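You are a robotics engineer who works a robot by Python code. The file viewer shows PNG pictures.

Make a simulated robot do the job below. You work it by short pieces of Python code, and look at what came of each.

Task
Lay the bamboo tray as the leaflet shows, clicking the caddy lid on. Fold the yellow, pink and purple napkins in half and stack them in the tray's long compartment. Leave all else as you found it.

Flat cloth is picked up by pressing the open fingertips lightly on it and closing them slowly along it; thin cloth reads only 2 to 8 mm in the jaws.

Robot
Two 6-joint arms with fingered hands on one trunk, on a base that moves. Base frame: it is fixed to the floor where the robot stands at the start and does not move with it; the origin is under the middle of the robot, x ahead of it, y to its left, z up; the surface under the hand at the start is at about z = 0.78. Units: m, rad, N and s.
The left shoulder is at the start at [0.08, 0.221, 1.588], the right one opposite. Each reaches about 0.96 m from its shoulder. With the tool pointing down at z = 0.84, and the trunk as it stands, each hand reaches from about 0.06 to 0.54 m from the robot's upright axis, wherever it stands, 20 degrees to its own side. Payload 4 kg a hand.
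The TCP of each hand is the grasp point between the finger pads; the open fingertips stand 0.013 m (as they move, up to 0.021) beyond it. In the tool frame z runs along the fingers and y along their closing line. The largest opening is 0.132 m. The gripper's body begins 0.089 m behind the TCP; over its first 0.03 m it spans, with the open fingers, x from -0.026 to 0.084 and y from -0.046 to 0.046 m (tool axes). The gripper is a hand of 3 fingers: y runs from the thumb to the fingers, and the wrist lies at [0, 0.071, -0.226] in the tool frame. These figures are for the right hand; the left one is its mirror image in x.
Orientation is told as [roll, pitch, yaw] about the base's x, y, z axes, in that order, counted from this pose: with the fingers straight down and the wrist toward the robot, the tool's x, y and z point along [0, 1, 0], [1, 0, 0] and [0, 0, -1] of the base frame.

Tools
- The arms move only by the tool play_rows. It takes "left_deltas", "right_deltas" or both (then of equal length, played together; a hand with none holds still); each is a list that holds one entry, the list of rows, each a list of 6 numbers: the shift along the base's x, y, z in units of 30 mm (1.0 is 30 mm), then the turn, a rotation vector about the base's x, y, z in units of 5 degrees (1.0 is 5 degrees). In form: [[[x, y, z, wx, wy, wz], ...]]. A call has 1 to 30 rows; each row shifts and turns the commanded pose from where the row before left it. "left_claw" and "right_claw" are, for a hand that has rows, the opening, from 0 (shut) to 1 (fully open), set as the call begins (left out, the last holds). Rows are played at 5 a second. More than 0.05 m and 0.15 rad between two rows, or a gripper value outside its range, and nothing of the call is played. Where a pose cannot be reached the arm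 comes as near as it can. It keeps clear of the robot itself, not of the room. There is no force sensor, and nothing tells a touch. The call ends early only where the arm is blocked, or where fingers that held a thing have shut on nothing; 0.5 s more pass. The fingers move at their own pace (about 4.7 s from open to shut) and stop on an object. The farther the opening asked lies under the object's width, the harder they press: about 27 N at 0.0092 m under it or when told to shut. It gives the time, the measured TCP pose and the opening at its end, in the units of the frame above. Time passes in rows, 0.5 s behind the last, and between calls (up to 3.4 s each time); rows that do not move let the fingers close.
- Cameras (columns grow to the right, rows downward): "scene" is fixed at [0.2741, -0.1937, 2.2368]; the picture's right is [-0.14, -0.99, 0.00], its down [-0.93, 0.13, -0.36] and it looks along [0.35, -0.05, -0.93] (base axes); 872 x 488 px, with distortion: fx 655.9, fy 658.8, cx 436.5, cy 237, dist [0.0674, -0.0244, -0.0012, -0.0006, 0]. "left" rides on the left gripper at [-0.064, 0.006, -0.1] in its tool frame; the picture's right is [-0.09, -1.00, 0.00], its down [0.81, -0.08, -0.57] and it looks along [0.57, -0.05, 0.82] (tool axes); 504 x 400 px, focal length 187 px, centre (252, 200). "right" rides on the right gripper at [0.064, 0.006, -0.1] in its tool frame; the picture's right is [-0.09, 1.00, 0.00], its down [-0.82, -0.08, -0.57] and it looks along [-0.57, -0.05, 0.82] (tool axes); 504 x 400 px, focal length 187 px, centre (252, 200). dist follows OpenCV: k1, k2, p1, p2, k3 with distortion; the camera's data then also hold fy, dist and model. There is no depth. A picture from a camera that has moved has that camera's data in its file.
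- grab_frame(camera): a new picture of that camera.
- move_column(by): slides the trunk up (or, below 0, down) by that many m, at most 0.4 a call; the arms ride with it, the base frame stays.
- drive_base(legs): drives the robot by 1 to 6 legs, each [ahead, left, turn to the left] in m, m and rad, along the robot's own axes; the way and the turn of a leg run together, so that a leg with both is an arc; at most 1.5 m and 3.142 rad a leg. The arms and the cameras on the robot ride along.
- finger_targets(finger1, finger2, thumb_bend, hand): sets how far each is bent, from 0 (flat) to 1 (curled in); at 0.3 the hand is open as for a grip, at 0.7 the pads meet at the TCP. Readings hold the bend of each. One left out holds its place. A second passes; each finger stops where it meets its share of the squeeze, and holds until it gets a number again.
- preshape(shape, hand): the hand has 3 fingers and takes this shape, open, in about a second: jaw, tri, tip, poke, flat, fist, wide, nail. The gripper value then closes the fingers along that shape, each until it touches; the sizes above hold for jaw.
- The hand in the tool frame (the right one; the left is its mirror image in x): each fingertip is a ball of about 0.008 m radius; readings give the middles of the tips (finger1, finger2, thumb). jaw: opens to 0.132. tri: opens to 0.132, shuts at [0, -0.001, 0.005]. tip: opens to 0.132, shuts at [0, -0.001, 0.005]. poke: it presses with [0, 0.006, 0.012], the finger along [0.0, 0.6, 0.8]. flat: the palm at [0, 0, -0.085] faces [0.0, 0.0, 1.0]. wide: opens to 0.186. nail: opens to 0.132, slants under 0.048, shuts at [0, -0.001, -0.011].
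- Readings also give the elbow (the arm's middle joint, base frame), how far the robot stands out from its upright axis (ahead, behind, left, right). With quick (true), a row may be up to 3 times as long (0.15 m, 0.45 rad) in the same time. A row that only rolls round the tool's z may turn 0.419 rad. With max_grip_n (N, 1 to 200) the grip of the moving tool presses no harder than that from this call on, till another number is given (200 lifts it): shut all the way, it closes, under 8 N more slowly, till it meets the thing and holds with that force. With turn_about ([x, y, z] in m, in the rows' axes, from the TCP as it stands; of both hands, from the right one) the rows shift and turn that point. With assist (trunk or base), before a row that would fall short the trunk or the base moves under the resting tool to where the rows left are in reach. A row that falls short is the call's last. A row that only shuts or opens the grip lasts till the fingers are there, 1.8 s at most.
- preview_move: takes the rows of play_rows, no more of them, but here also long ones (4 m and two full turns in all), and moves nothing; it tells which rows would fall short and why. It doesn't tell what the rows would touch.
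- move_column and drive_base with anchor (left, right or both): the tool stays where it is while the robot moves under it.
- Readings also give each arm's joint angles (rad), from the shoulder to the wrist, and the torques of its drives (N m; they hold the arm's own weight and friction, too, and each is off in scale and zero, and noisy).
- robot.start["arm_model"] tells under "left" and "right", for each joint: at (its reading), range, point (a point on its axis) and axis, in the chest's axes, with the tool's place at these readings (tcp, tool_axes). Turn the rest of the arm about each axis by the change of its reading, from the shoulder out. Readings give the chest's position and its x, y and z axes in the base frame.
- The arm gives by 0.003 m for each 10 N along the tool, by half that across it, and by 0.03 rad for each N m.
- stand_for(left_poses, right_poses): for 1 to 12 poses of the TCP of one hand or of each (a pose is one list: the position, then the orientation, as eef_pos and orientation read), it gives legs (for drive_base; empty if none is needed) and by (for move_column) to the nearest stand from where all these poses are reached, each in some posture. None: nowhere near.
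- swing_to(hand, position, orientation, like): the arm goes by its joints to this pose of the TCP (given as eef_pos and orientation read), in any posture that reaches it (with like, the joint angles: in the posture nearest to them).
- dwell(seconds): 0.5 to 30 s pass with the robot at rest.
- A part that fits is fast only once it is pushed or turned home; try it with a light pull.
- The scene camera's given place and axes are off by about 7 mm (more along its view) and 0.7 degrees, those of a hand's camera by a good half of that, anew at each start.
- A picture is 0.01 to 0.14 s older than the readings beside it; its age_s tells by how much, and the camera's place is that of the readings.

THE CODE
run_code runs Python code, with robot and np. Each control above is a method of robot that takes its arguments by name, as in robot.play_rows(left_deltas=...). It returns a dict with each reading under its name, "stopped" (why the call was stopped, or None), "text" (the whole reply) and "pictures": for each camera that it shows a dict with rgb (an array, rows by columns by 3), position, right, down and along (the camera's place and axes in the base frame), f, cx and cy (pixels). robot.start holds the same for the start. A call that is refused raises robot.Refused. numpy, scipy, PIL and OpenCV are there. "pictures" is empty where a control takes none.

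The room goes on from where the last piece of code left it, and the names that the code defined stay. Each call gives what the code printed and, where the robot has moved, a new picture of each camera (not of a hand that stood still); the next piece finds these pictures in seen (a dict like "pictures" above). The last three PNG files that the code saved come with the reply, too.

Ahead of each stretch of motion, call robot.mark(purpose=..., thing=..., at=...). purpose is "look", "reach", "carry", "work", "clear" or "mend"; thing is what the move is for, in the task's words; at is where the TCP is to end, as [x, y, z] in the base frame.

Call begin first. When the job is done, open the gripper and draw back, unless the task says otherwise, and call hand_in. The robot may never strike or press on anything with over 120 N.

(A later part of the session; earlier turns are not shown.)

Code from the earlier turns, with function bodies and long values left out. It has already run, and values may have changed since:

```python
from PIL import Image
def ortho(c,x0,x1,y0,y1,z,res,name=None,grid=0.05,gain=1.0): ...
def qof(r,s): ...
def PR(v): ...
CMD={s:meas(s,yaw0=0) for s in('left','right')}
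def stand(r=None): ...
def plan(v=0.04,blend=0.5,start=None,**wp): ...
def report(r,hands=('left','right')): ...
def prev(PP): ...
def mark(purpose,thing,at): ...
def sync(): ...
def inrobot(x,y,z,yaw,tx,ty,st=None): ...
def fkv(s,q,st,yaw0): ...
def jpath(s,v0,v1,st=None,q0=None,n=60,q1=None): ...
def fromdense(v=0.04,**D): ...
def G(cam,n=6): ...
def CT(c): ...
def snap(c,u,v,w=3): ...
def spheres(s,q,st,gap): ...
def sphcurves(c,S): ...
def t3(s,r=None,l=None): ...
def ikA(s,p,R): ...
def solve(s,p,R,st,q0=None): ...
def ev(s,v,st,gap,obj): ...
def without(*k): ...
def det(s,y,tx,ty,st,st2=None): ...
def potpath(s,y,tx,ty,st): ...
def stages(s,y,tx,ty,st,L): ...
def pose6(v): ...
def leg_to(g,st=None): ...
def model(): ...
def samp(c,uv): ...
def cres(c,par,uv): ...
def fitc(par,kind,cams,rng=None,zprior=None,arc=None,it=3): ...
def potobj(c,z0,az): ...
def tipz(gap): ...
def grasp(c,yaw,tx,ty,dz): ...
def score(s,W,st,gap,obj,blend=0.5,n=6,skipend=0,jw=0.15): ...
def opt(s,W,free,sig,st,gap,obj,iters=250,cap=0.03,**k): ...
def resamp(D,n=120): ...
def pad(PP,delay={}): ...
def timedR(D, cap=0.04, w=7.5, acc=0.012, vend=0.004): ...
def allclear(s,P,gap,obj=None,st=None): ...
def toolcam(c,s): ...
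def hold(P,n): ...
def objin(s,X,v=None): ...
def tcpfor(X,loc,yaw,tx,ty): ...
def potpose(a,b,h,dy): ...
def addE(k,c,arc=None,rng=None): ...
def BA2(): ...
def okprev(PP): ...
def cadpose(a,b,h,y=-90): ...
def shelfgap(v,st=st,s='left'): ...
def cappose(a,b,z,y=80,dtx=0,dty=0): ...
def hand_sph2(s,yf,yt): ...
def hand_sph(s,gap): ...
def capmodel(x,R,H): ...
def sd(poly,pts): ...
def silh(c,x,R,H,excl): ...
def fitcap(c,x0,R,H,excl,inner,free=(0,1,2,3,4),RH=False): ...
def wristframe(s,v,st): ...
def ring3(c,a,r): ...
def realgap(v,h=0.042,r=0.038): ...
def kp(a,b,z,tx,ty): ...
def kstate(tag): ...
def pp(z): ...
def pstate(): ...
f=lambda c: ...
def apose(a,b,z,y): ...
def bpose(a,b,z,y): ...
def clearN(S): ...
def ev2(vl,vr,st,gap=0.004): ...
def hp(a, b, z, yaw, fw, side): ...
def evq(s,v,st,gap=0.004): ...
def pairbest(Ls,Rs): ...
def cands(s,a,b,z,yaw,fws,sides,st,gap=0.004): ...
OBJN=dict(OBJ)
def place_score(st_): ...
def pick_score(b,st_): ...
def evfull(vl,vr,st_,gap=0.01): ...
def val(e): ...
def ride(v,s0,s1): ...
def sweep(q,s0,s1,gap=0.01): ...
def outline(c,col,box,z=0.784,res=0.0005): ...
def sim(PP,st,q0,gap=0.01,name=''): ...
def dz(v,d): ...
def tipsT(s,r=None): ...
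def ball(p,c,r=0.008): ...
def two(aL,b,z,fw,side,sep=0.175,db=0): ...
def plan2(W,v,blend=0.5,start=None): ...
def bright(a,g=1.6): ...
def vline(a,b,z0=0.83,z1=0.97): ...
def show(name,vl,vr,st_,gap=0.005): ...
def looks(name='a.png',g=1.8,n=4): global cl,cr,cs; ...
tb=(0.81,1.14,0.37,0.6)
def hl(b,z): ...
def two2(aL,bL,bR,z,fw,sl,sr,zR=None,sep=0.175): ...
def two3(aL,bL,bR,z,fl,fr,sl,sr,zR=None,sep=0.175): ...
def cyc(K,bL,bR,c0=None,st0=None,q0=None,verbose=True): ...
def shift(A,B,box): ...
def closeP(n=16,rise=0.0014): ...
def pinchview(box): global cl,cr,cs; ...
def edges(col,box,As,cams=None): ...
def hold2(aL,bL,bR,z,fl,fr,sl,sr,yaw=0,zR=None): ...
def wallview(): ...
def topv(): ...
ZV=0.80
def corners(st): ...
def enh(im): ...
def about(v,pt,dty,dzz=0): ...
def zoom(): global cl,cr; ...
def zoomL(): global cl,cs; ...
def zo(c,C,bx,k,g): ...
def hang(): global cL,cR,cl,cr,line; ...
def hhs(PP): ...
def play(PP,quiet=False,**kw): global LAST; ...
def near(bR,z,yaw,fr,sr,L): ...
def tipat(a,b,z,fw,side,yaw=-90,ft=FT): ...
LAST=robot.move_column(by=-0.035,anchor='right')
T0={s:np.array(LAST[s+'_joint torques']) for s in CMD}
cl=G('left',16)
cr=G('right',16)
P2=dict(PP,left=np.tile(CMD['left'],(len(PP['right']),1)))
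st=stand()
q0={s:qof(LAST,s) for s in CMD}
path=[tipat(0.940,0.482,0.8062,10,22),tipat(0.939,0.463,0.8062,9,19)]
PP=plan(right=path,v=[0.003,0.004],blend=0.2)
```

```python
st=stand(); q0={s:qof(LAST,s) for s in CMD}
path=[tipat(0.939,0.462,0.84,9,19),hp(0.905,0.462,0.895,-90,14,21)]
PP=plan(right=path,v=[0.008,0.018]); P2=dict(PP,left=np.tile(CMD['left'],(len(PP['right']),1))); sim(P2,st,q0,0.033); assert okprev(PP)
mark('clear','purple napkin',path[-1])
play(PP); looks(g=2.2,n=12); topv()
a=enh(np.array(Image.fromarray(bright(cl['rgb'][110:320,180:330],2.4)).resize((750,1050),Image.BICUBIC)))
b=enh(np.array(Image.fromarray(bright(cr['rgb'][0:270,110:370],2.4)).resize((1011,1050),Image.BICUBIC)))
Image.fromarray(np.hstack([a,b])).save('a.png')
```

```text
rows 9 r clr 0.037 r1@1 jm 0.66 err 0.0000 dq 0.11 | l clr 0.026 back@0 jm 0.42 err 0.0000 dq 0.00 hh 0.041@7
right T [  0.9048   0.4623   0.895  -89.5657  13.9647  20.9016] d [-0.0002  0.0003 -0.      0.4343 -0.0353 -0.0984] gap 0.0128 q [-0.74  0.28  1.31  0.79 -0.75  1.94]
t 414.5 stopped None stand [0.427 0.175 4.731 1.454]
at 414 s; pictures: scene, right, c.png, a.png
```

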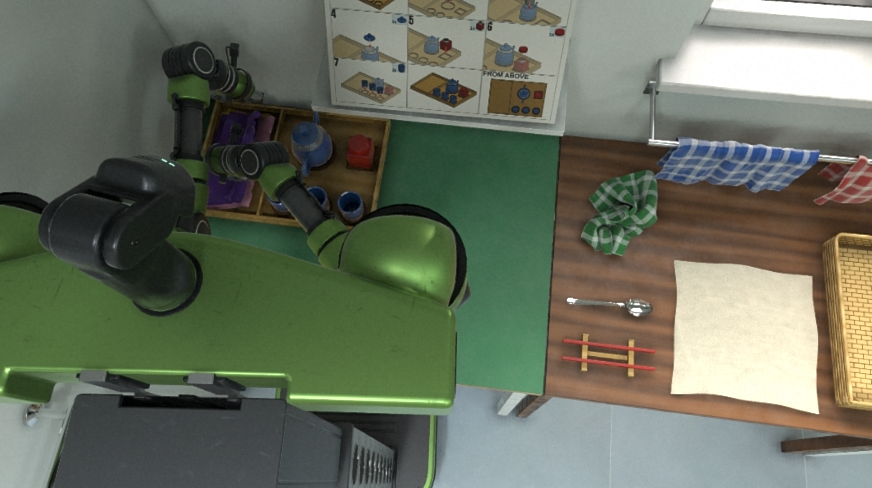

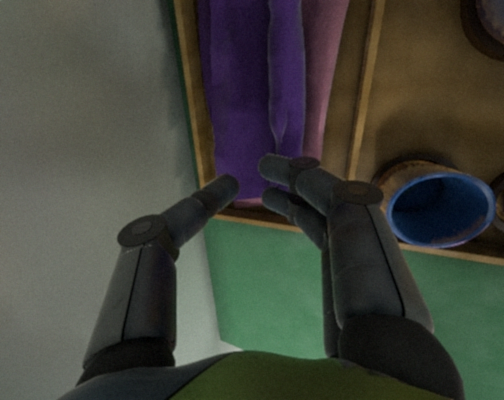

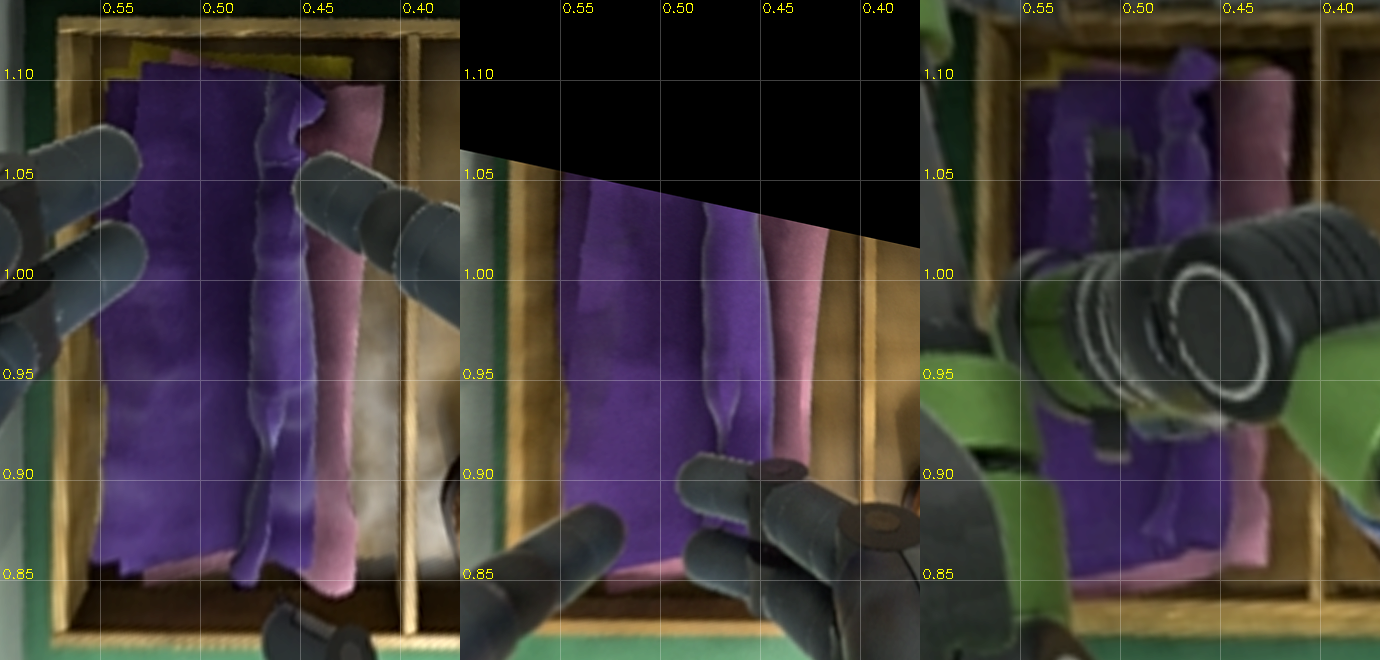

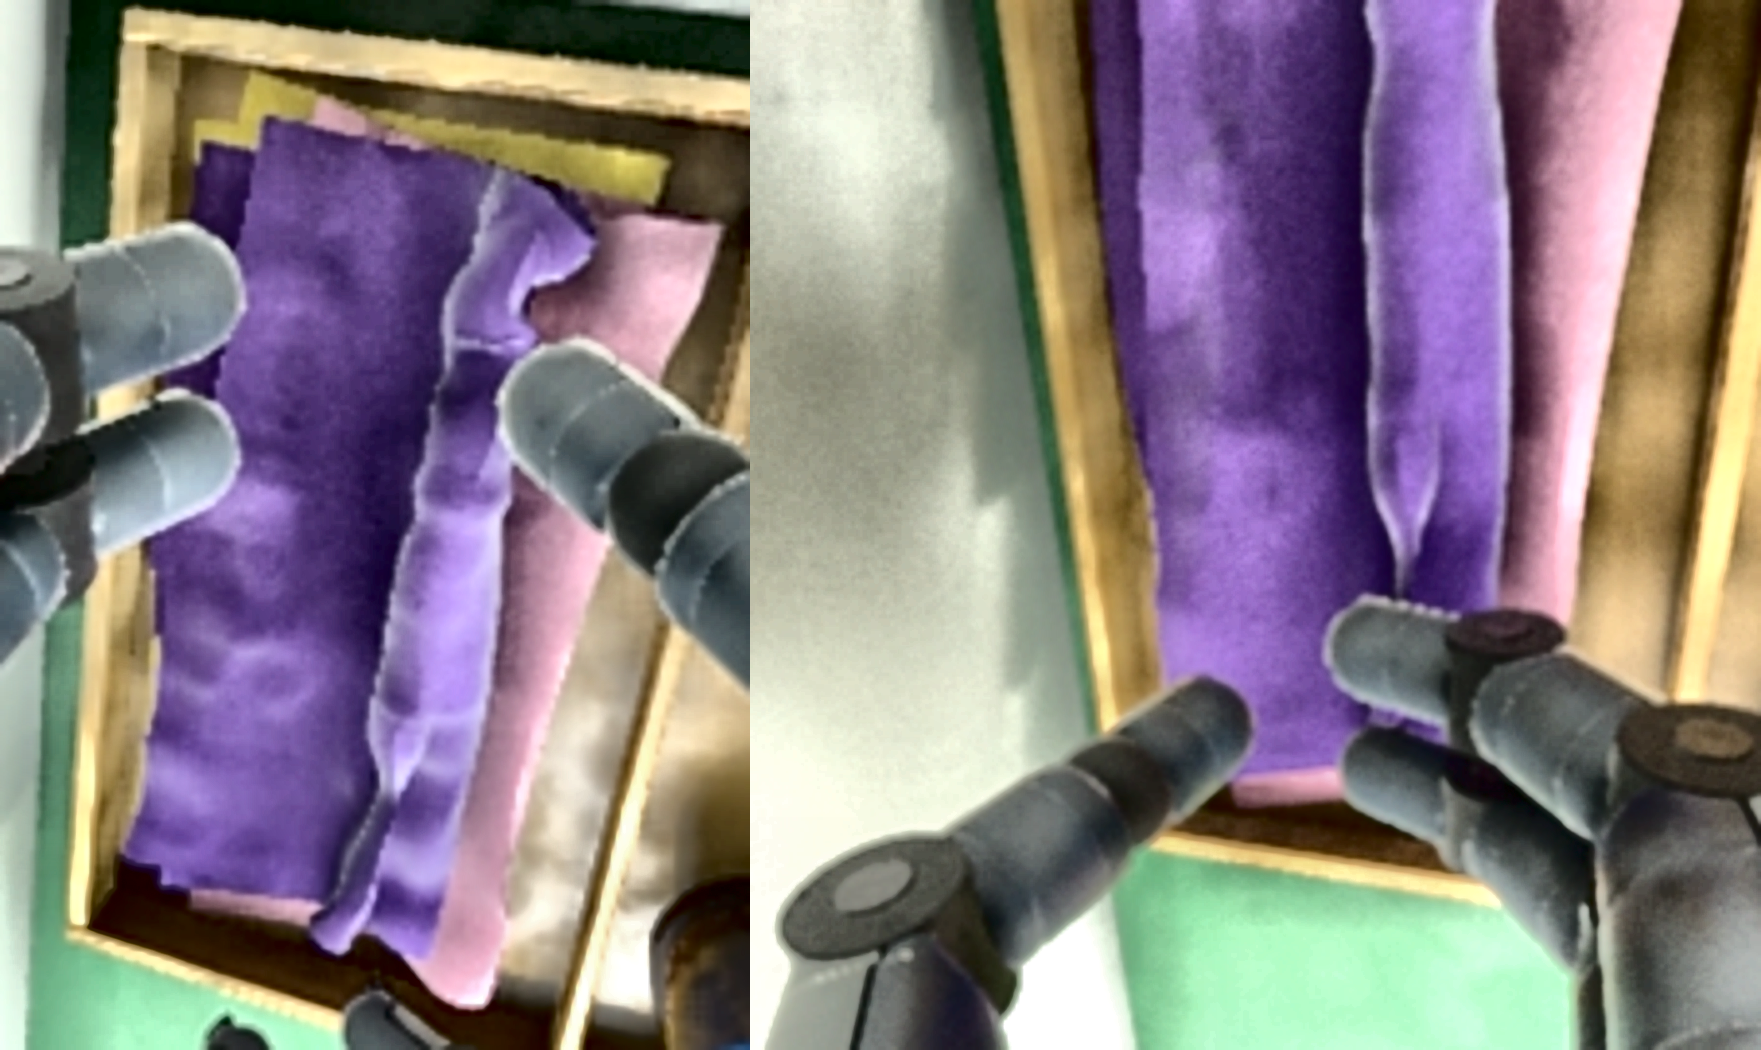

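```python
st=stand(); q0={s:qof(LAST,s) for s in CMD}
TH_=np.array([0,-0.008,0.003])
def dab(a,b,z,fw=5,side=12): return tipat(a,b,z,fw,side,yaw=90,ft=TH_)
for CR in [hp(0.83,0.42,0.92,-90,14,20),hp(0.80,0.40,0.92,-90,14,20)]:
    Wl=[dab(1.056,0.456,0.87,8,13),dab(1.052,0.456,0.84,6,12),dab(1.052,0.454,0.8035,6,12)]
    PP=plan(left=Wl,right=[CR,CR,CR],v=[0.02,0.012,0.007]); q=sim(PP,st,q0,0.01); print(hhs(PP),okprev(PP))
    allclear('left',PP['left'],0.01,obj=OBJN); allclear('right',PP['right'],0.013,obj=OBJN)
    for a in (1.0,0.96): print(a,evfull(dab(a,0.452,0.8035,4,12),CR,st,0.01),evfull(dab(a,0.452,0.85,4,12),CR,st,0.01))
```

```text
rows 13 l clr 0.019 back@8 jm 0.42 err 0.0002 dq 0.07 | r clr 0.064 r1@2 jm 0.84 err 0.0002 dq 0.08 hh 0.020@13
[0.043 0.046 0.045 0.035 0.027 0.025 0.024 0.023 0.023 0.022 0.021 0.021 0.02  0.02 ] True
left rows 13 jmarg 0.42 {'tray': 0.003, 'top': 0.01, 'back': 0.019, 'pot': 0.048}
right rows 13 jmarg 0.84 {}
1.0 {'env': np.float64(0.047), 'jm': np.float64(0.51), 'hh': np.float64(0.008)} {'env': np.float64(0.06), 'jm': np.float64(0.38), 'hh': np.float64(0.017)}
0.96 {'env': np.float64(0.055), 'jm': np.float64(0.46), 'hh': np.float64(0.006)} {'env': np.float64(0.06), 'jm': np.float64(0.33), 'hh': np.float64(0.022)}
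 rows 15 l clr 0.019 back@10 jm 0.42 err 0.0002 dq 0.06 | r clr 0.062 r1@2 jm 0.79 err 0.0002 dq 0.08 hh 0.026@9
[0.043 0.047 0.048 0.041 0.035 0.034 0.03  0.029 0.026 0.026 0.026 0.026 0.026 0.026 0.027 0.027] True
left rows 15 jmarg 0.42 {'tray': 0.003, 'top': 0.01, 'back': 0.019, 'pot': 0.048}
right rows 15 jmarg 0.79 {}
1.0 {'env': np.float64(0.047), 'jm': np.float64(0.51), 'hh': np.float64(0.02)} {'env': np.float64(0.06), 'jm': np.float64(0.38), 'hh': np.float64(0.027)}
0.96 {'env': np.float64(0.055), 'jm': np.float64(0.46), 'hh': np.float64(0.021)} {'env': np.float64(0.06), 'jm': np.float64(0.33), 'hh': np.float64(0.028)}
at 414 s; pictures: scene
```

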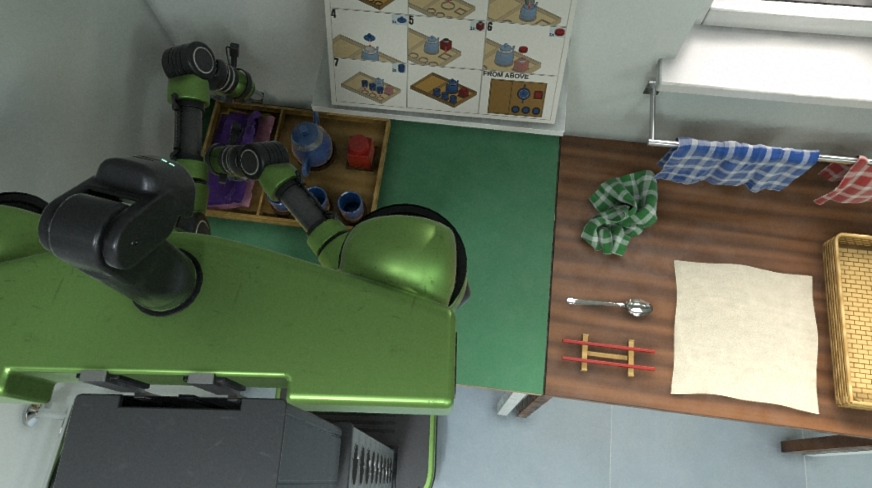

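```python
CR=hp(0.80,0.34,0.93,-90,12,18)
Wl=[dab(1.056,0.462,0.875,8,13),dab(1.052,0.461,0.843,6,12),dab(1.052,0.454,0.812,6,12),dab(1.052,0.453,0.8035,6,12)]
PP=plan(left=Wl,right=[CR,CR,CR,CR],v=[0.022,0.012,0.008,0.004]); q=sim(PP,st,q0,0.06); print(hhs(PP).min())
allclear('right',PP['right'],0.09,obj=OBJN)
assert okprev(PP)
mark('work','purple napkin',Wl[-1])
play(PP,left_claw=0.0,right_claw=0.6,max_grip_n=10); print(tipsT('left').round(4).tolist(),LAST['left_bend']); looks(g=2.2,n=8); topv()
```

```text
rows 18 l clr 0.019 back@11 jm 0.42 err 0.0002 dq 0.05 | r clr 0.036 r1@3 jm 0.65 err 0.0002 dq 0.09 hh 0.043@0
0.043
right rows 18 jmarg 0.65 {'r1': 0.026}
left T [  1.0513   0.4601   0.8078  89.8587  -6.041  -11.9974] d [-0.0003 -0.0001 -0.0003 -0.1413 -0.041   0.0026] gap 0.0 q [ 0.06  0.52  0.86  0.51 -1.38  1.28]
right T [  0.8004   0.3398   0.9295 -89.6584  12.1988  17.8443] d [ 0.0004 -0.0002 -0.0005  0.3416  0.1988 -0.1557] gap 0.08 q [-0.72 -0.12  1.92  0.63 -0.96  2.16]
t 418.6 stopped None stand [0.427 0.174 4.731 1.454]
[[1.0641, 0.4666, 0.8042], [1.0398, 0.466, 0.8038], [1.0508, 0.4597, 0.8055]] [0.71, 0.71, 0.7]
at 419 s; pictures: scene, right, left, a.png, c.png
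```

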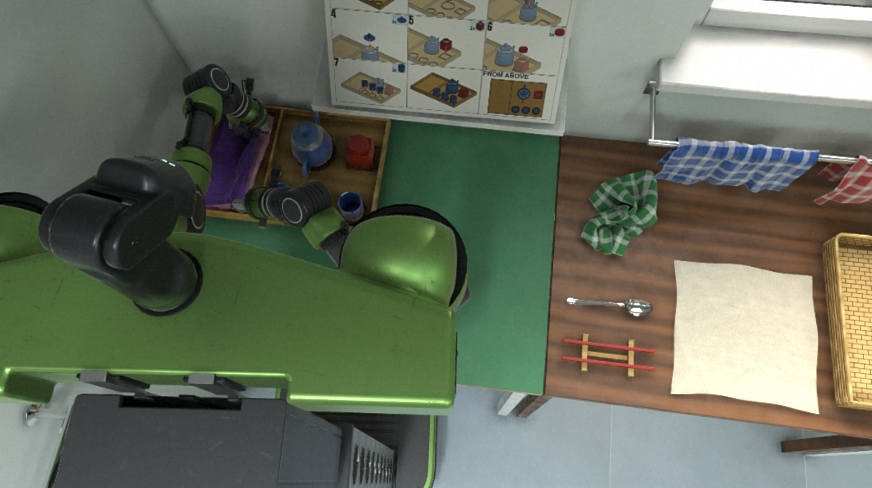

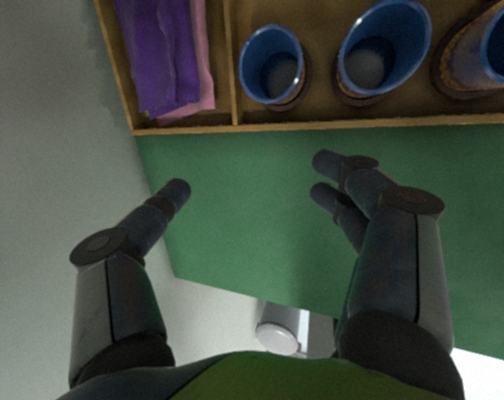

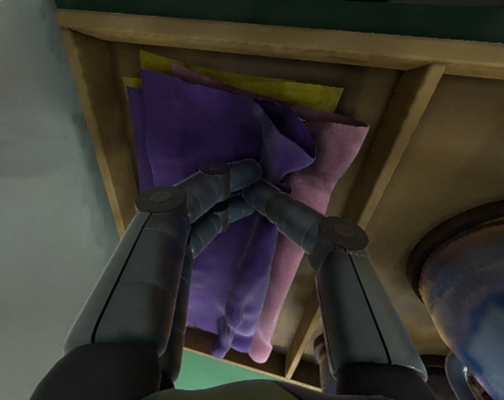

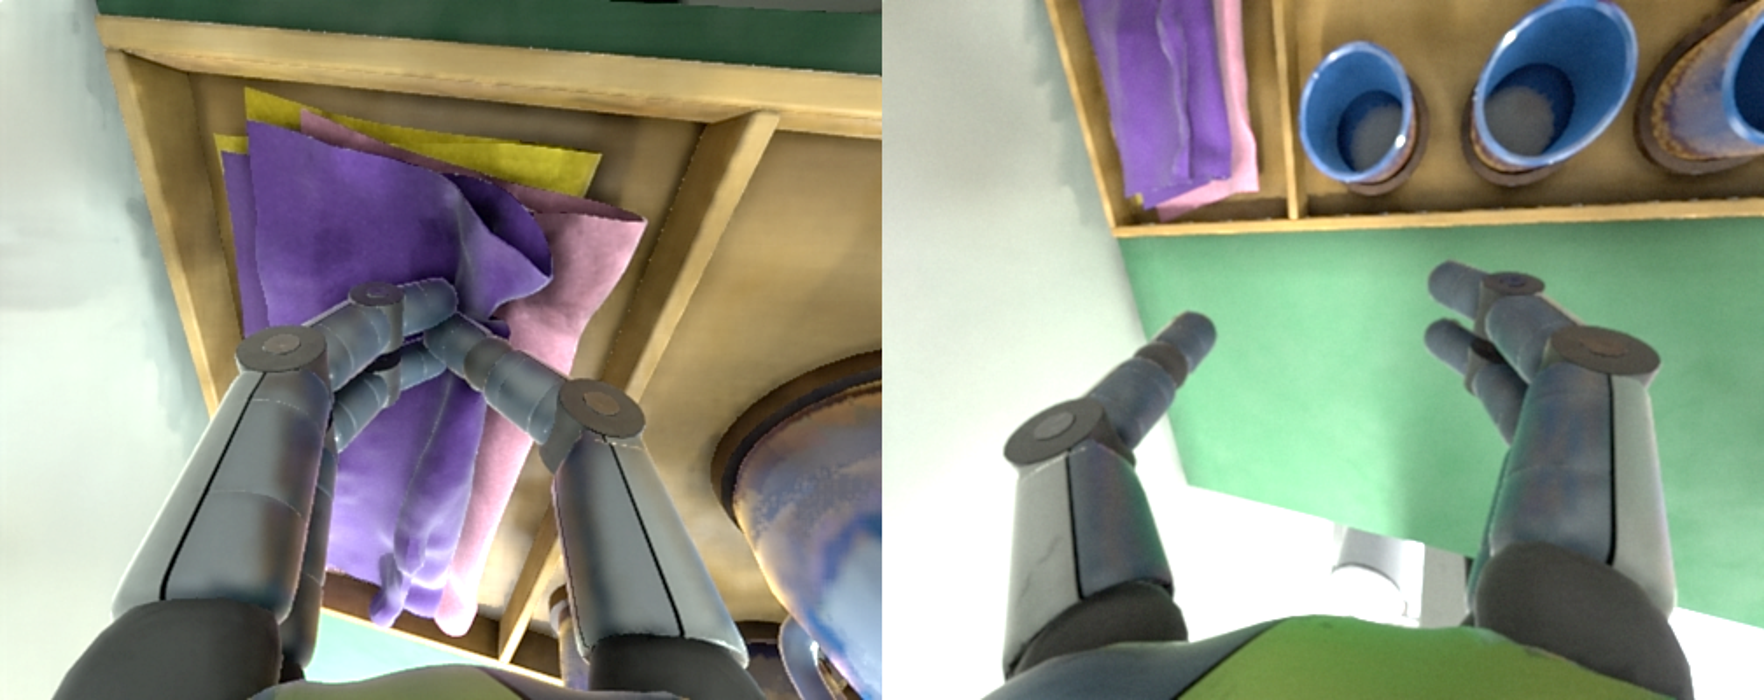

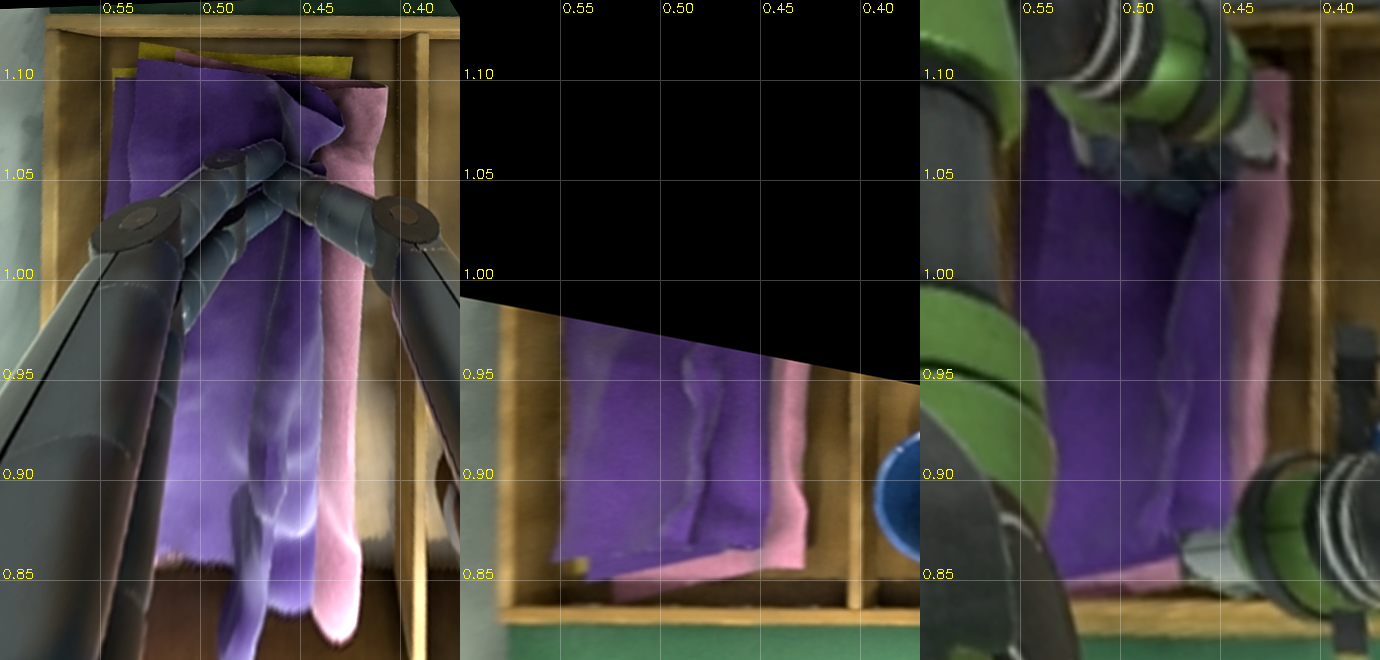

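```python
st=stand(); q0={s:qof(LAST,s) for s in CMD}
v0=CMD['left'].copy(); v1=v0+np.array([0,-0.016,0.0003,0,0,0]); v2=v1+np.array([0,-0.002,0.035,0,0,0]); v3=hp(1.035,0.445,0.895,90,10,14)
PP=plan(left=[v1,v2,v3],v=[0.004,0.009,0.016],blend=0.2); allclear('left',PP['left'],0.003,obj=OBJN); assert okprev(PP)
mark('work','purple napkin',v1)
play(PP); looks(g=2.2,n=12); topv()
```

```text
left rows 12 jmarg 0.40 {'tray': 0.004, 'top': 0.011, 'back': 0.019, 'pot': 0.034, 'pot2': 0.037, 'strainer': 0.042, 'pot3': 0.044, 'lid': 0.046}
left T [  1.0345   0.4443   0.8946  90.1705  -9.9963 -13.9955] d [-0.0005 -0.0007 -0.0004  0.1705  0.0037  0.0045] gap 0.0 q [ 0.03  0.36  1.36  0.47 -1.6   1.44]
t 421.5 stopped None stand [0.427 0.174 4.731 1.454]
at 421 s; pictures: scene, left, a.png, c.png
```

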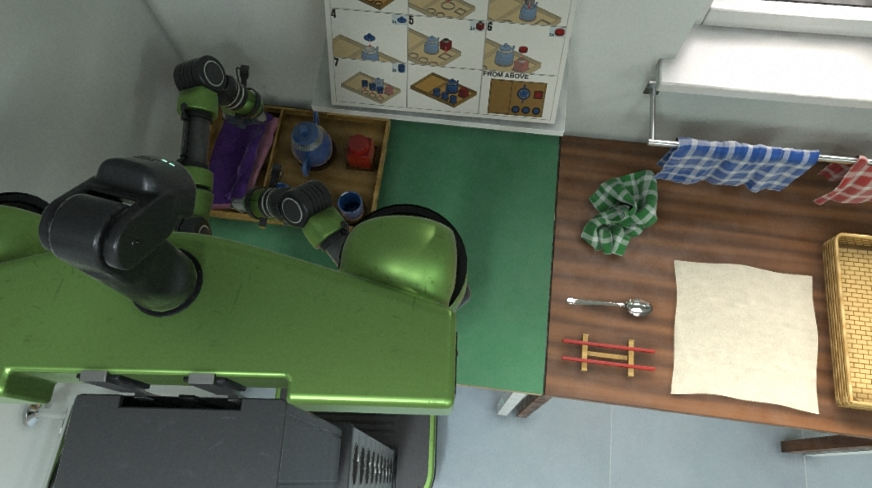

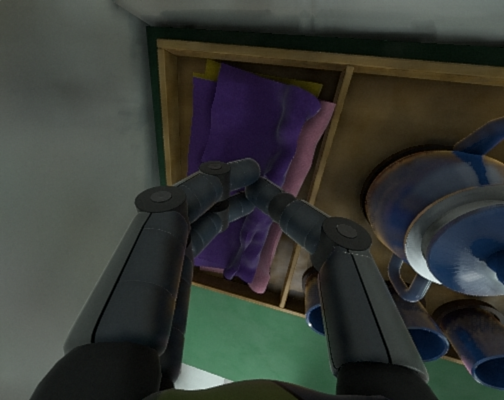

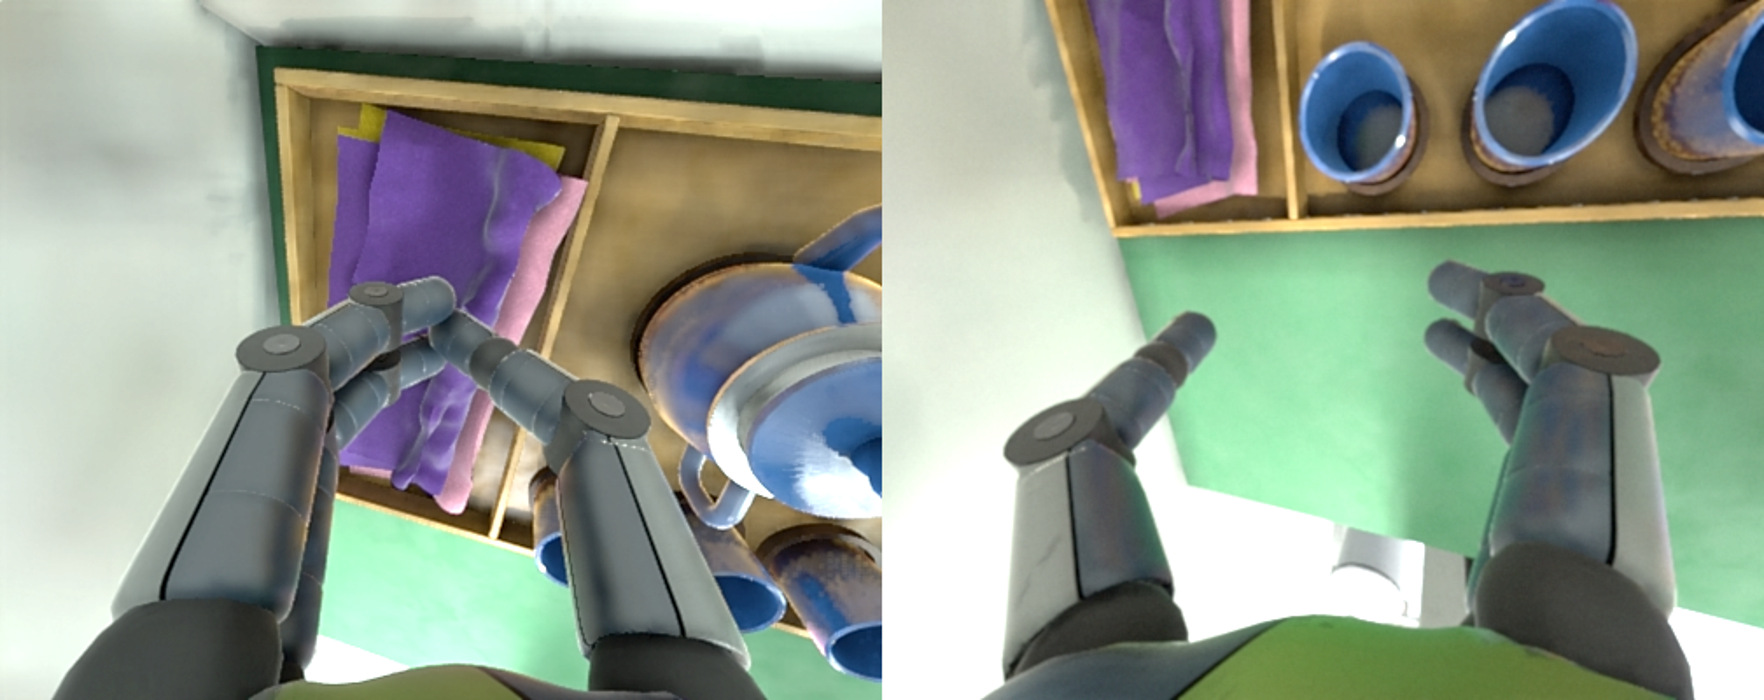

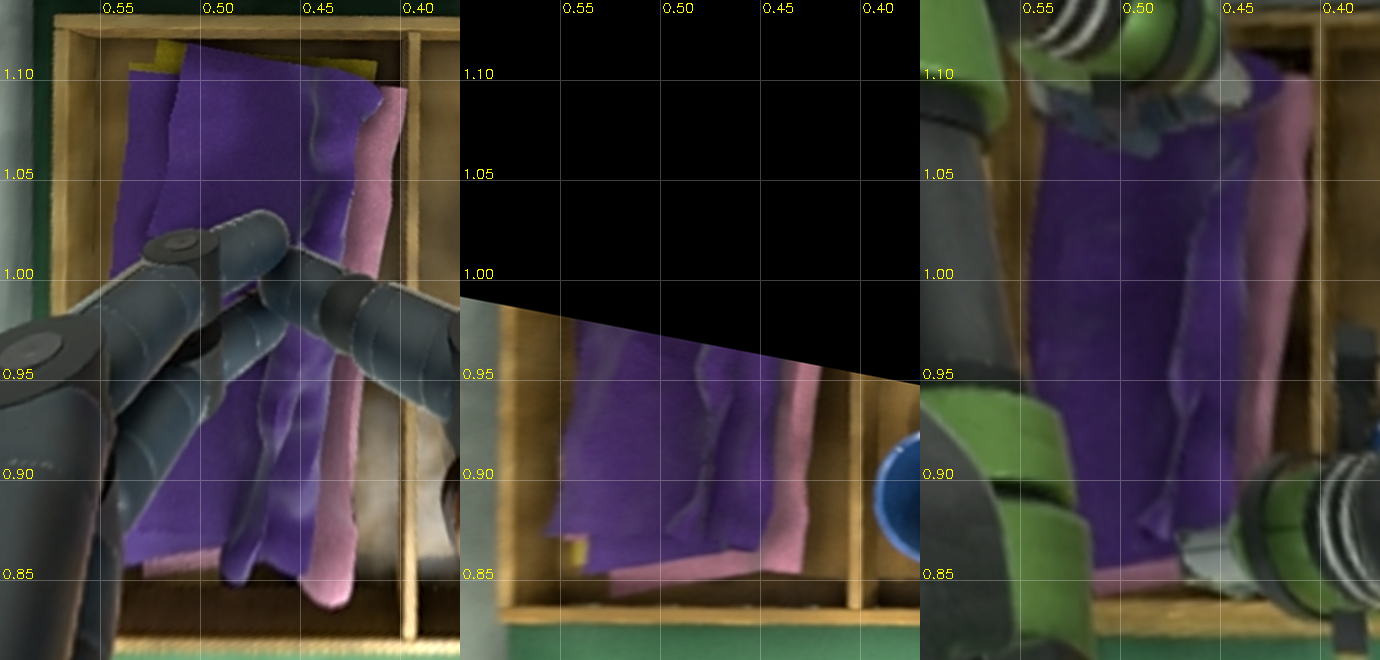

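```python
print(CMD, stand())
```

```text
{'left': array([  1.035,   0.445,   0.895,  90.   , -10.   , -14.   ]), 'right': array([  0.8 ,   0.34,   0.93, -90.  ,  12.  ,  18.  ])} (np.float64(0.42686186152984795), np.float64(0.17422227518682243), np.float64(4.730534364723675), np.float64(1.4542999999999997))
at 421 s; pictures: none, as the robot has not moved
```

```python
looks()
c=CT(G('scene',12))
ortho(c,0.81,1.15,0.36,0.60,0.80,0.0004,name='b.png')
from PIL import Image
Image.fromarray(bright(np.clip(c['rgb'],0,255).astype(np.uint8))).resize((1744,976),Image.LANCZOS).save('c.png')
```

```text
at 421 s; pictures: a.png, b.png, c.png
```

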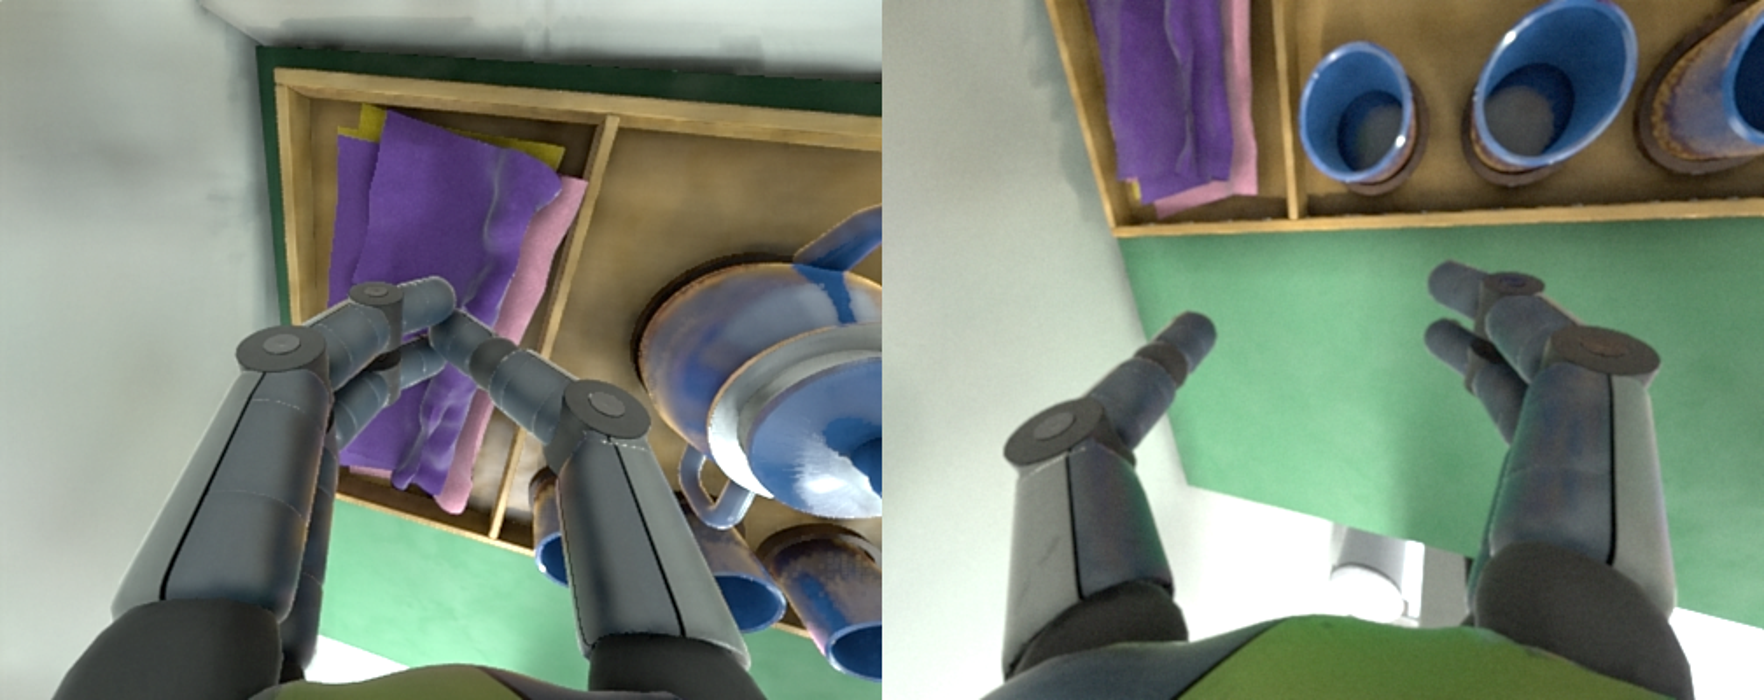

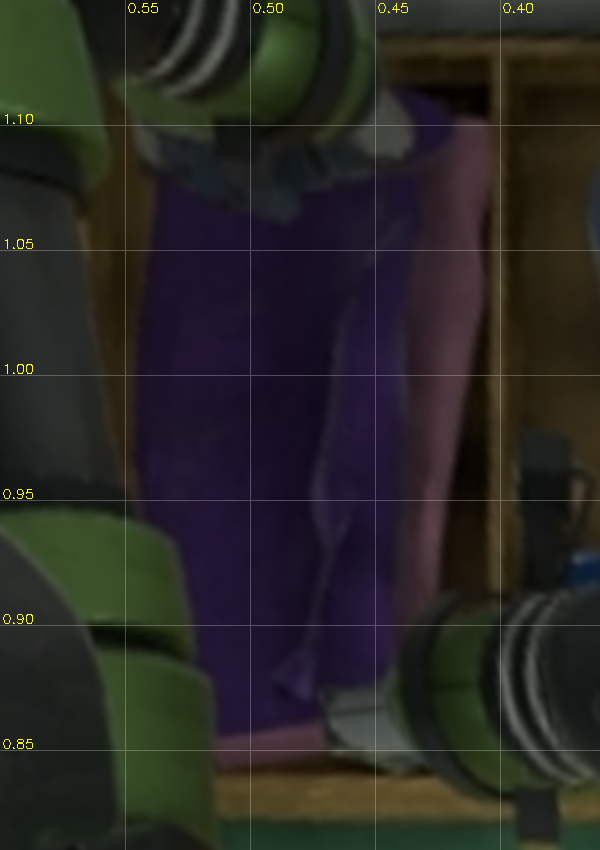

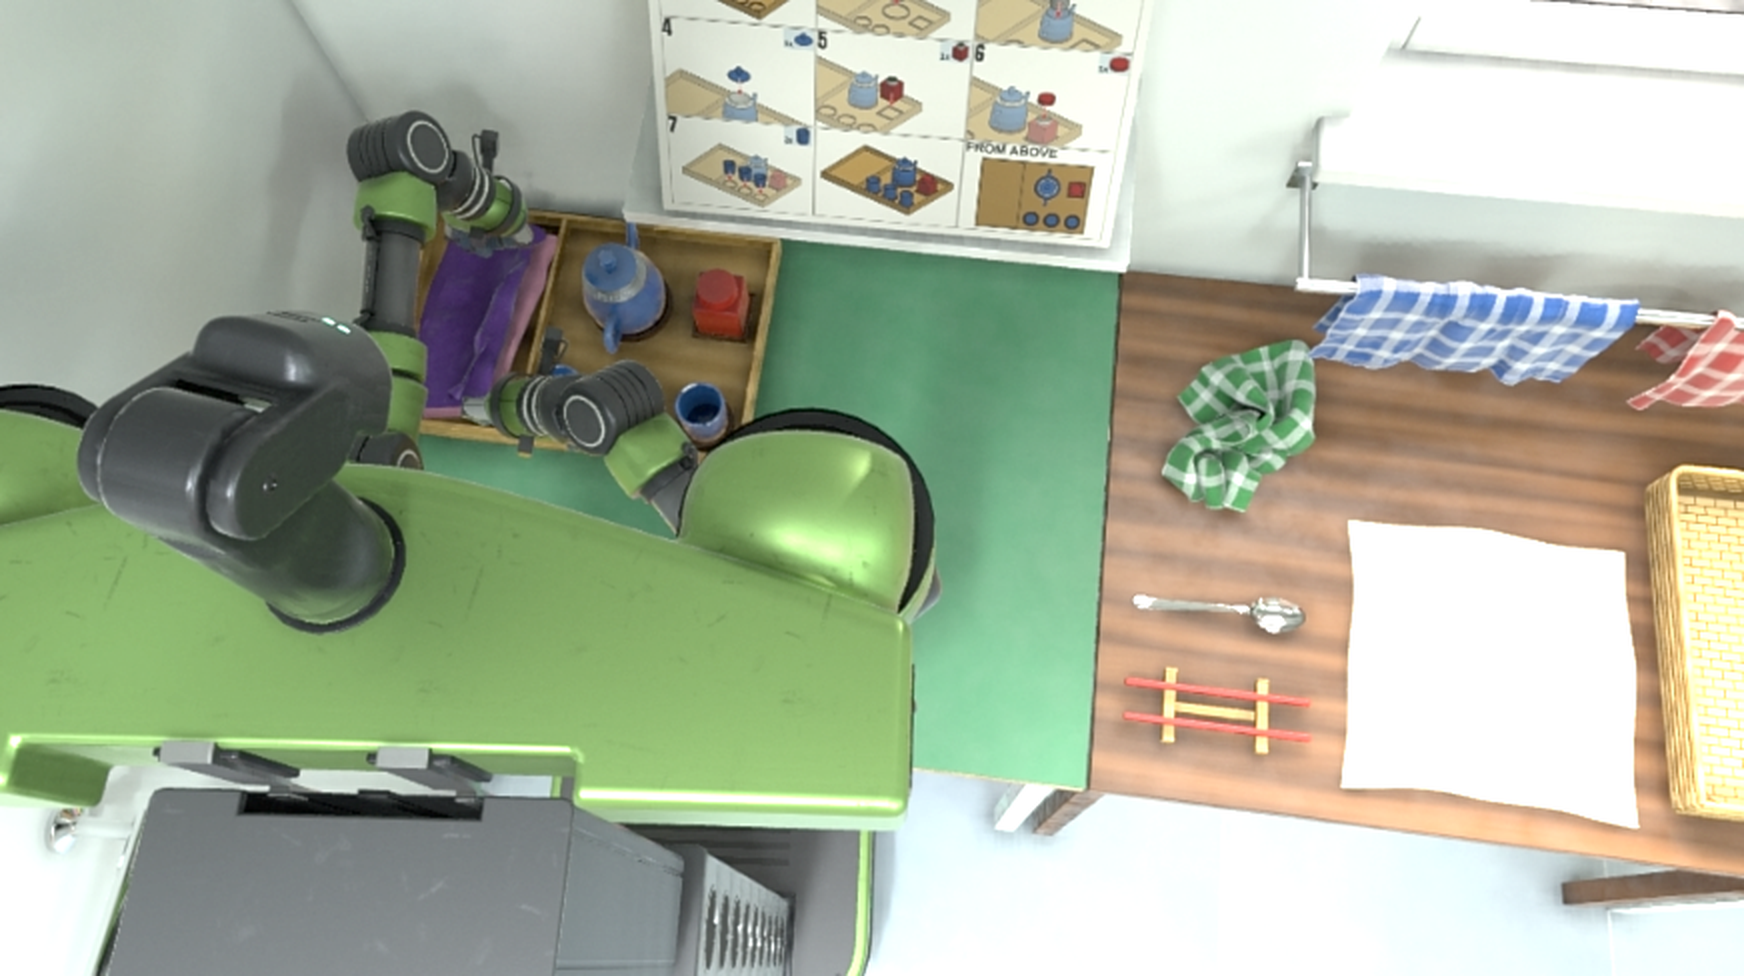

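```python
print(tb,ZV)
cl=G('left',10)
ortho(CT(cl),0.95,1.15,0.38,0.58,0.803,0.00025,name='b.png',grid=0.02,gain=1.8)
Image.fromarray(bright(cl['rgb'],1.9)[20:200,70:200+30]).resize((960,1080),Image.BICUBIC).save('a.png')
```

```text
(0.81, 1.14, 0.37, 0.6) 0.8
at 421 s; pictures: b.png, a.png
```

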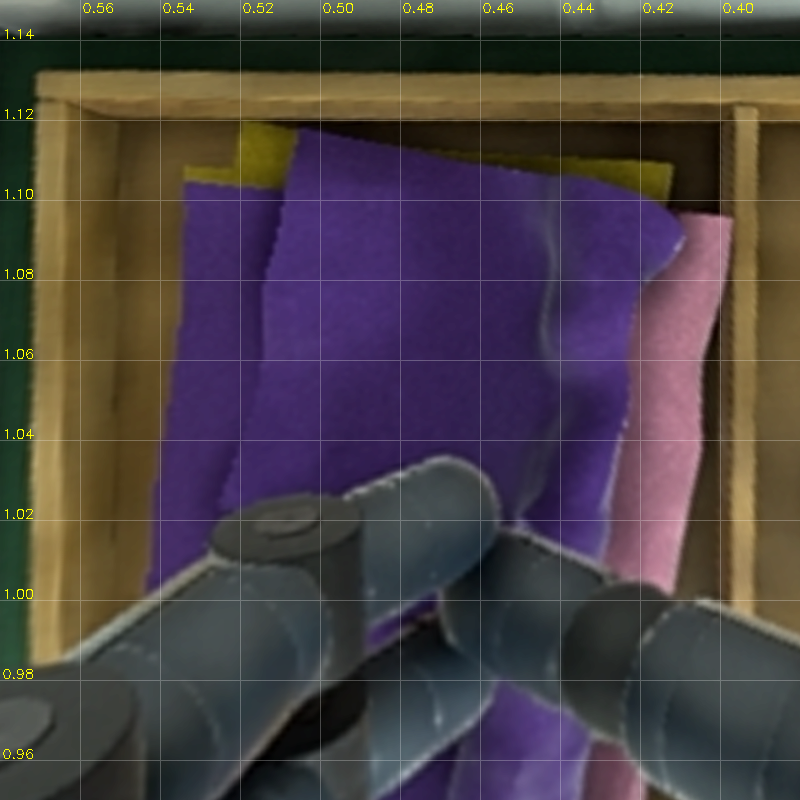

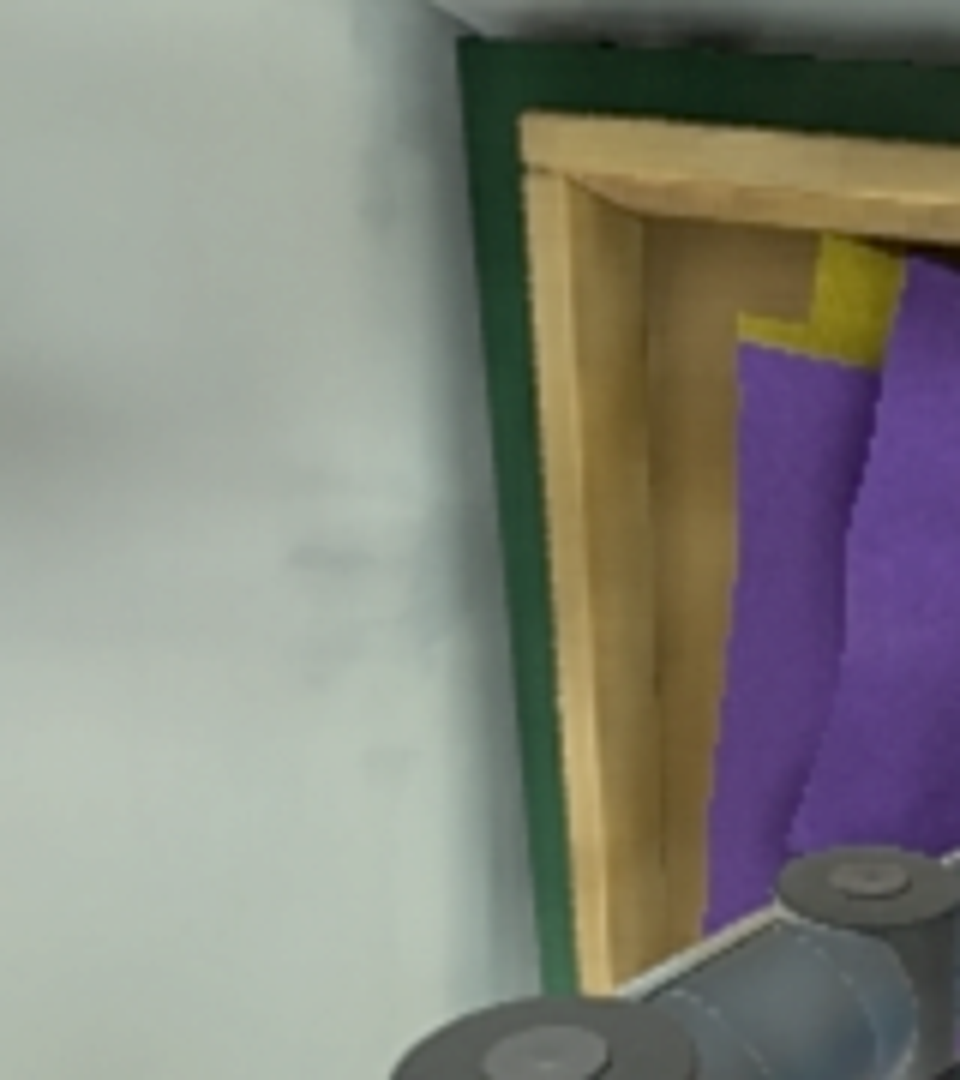

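```python
print(tipsT('left').round(4), TH_, LAST['left_fingertips'])
st=stand(); q0={s:qof(LAST,s) for s in ('left','right')}
ftL=np.array(LAST['left_fingertips'])
def tipsof(v):
    p,R=PR(v); return p+ftL@R.T
A=dab(1.062,0.462,0.8045); B=dab(1.057,0.484,0.8045)
print(A.round(4)); print(tipsof(A).round(4)); print(tipsof(B).round(4))
Rr=CMD['right']
PP=plan(left=[dz(A,0.025),A],right=[Rr,Rr],v=[0.06,0.025])
sim(PP,st,q0,0.0); print(hhs(PP)); allclear('left',PP['left'],0.0,obj=OBJN)
PP2=plan(left=[B],right=[Rr],v=0.015,start={'left':A,'right':Rr})
q1=sim(PP2,st,q0,0.0); print(hhs(PP2)); allclear('left',PP2['left'],0.0,obj=OBJN)
```

```text
[[1.0467 0.4513 0.8932]
 [1.0231 0.4508 0.8892]
 [1.0351 0.4423 0.8906]] [ 0.    -0.008  0.003] [[-0.0116, 0.0062, 0.0051], [0.0123, 0.0053, 0.0048], [0.0001, -0.0029, 0.0034]]
[  1.0617   0.4692   0.8091  90.      -5.     -12.    ]
[[1.0736 0.4762 0.8064]
 [1.0498 0.4755 0.8044]
 [1.0619 0.4671 0.8052]]
[[1.0686 0.4982 0.8064]
 [1.0448 0.4975 0.8044]
 [1.0569 0.4891 0.8052]]
 rows 6 l clr 0.007 back@6 jm 0.40 err 0.0002 dq 0.17 | r clr 0.081 r1@0 jm 0.65 err 0.0000 dq 0.00 hh 0.051@3
[0.057 0.056 0.053 0.051 0.054 0.057 0.059]
left rows 6 jmarg 0.40 {'tray': 0.005, 'back': 0.007, 'top': 0.012, 'leftwall': 0.049}
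 rows 3 l clr 0.007 back@0 jm 0.62 err 0.0001 dq 0.02 | r clr 0.081 r1@0 jm 0.65 err 0.0000 dq 0.00 hh 0.059@0
[0.059 0.06  0.063 0.065]
left rows 3 jmarg 0.62 {'tray': 0.005, 'back': 0.007, 'top': 0.012, 'leftwall': 0.027}
at 421 s; pictures: none, as the robot has not moved
```

```python
A=dab(1.059,0.460,0.8048); B=dab(1.055,0.480,0.8048)
PP=plan(left=[dz(A,0.022),A],right=[Rr,Rr],v=[0.06,0.02])
P2=plan(left=[B],right=[Rr],v=0.012,start={'left':A,'right':Rr})
PL=np.vstack([PP['left'],P2['left']])
print(len(PL)); allclear('left',PL,0.0,obj=OBJN)
if okprev({'left':PL}):
    mark('work','purple napkin',B)
    r=play({'left':PL})
    print(tipsT('left').round(4), np.round(r.get('left_torques',r.get('left_joint_torques',0)),2))
    looks()
    ortho(CT(cl),0.95,1.15,0.38,0.58,0.803,0.00025,name='b.png',grid=0.02,gain=1.8)
```

```text
11
left rows 10 jmarg 0.40 {'tray': 0.006, 'back': 0.01, 'top': 0.013, 'leftwall': 0.031}
left T [  1.0543   0.4865   0.8087  89.8405  -5.1377 -11.9912] d [-0.0004 -0.0008 -0.0007 -0.1595 -0.1377  0.0088] gap 0.0 q [ 0.11  0.56  0.78  0.5  -1.39  1.24]
t 424.1 stopped None stand [0.427 0.174 4.731 1.454]
[[1.066  0.492  0.806 ]
 [1.0426 0.4926 0.8036]
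 [1.0545 0.4843 0.8048]] 0
at 424 s; pictures: scene, left, a.png, b.png
```

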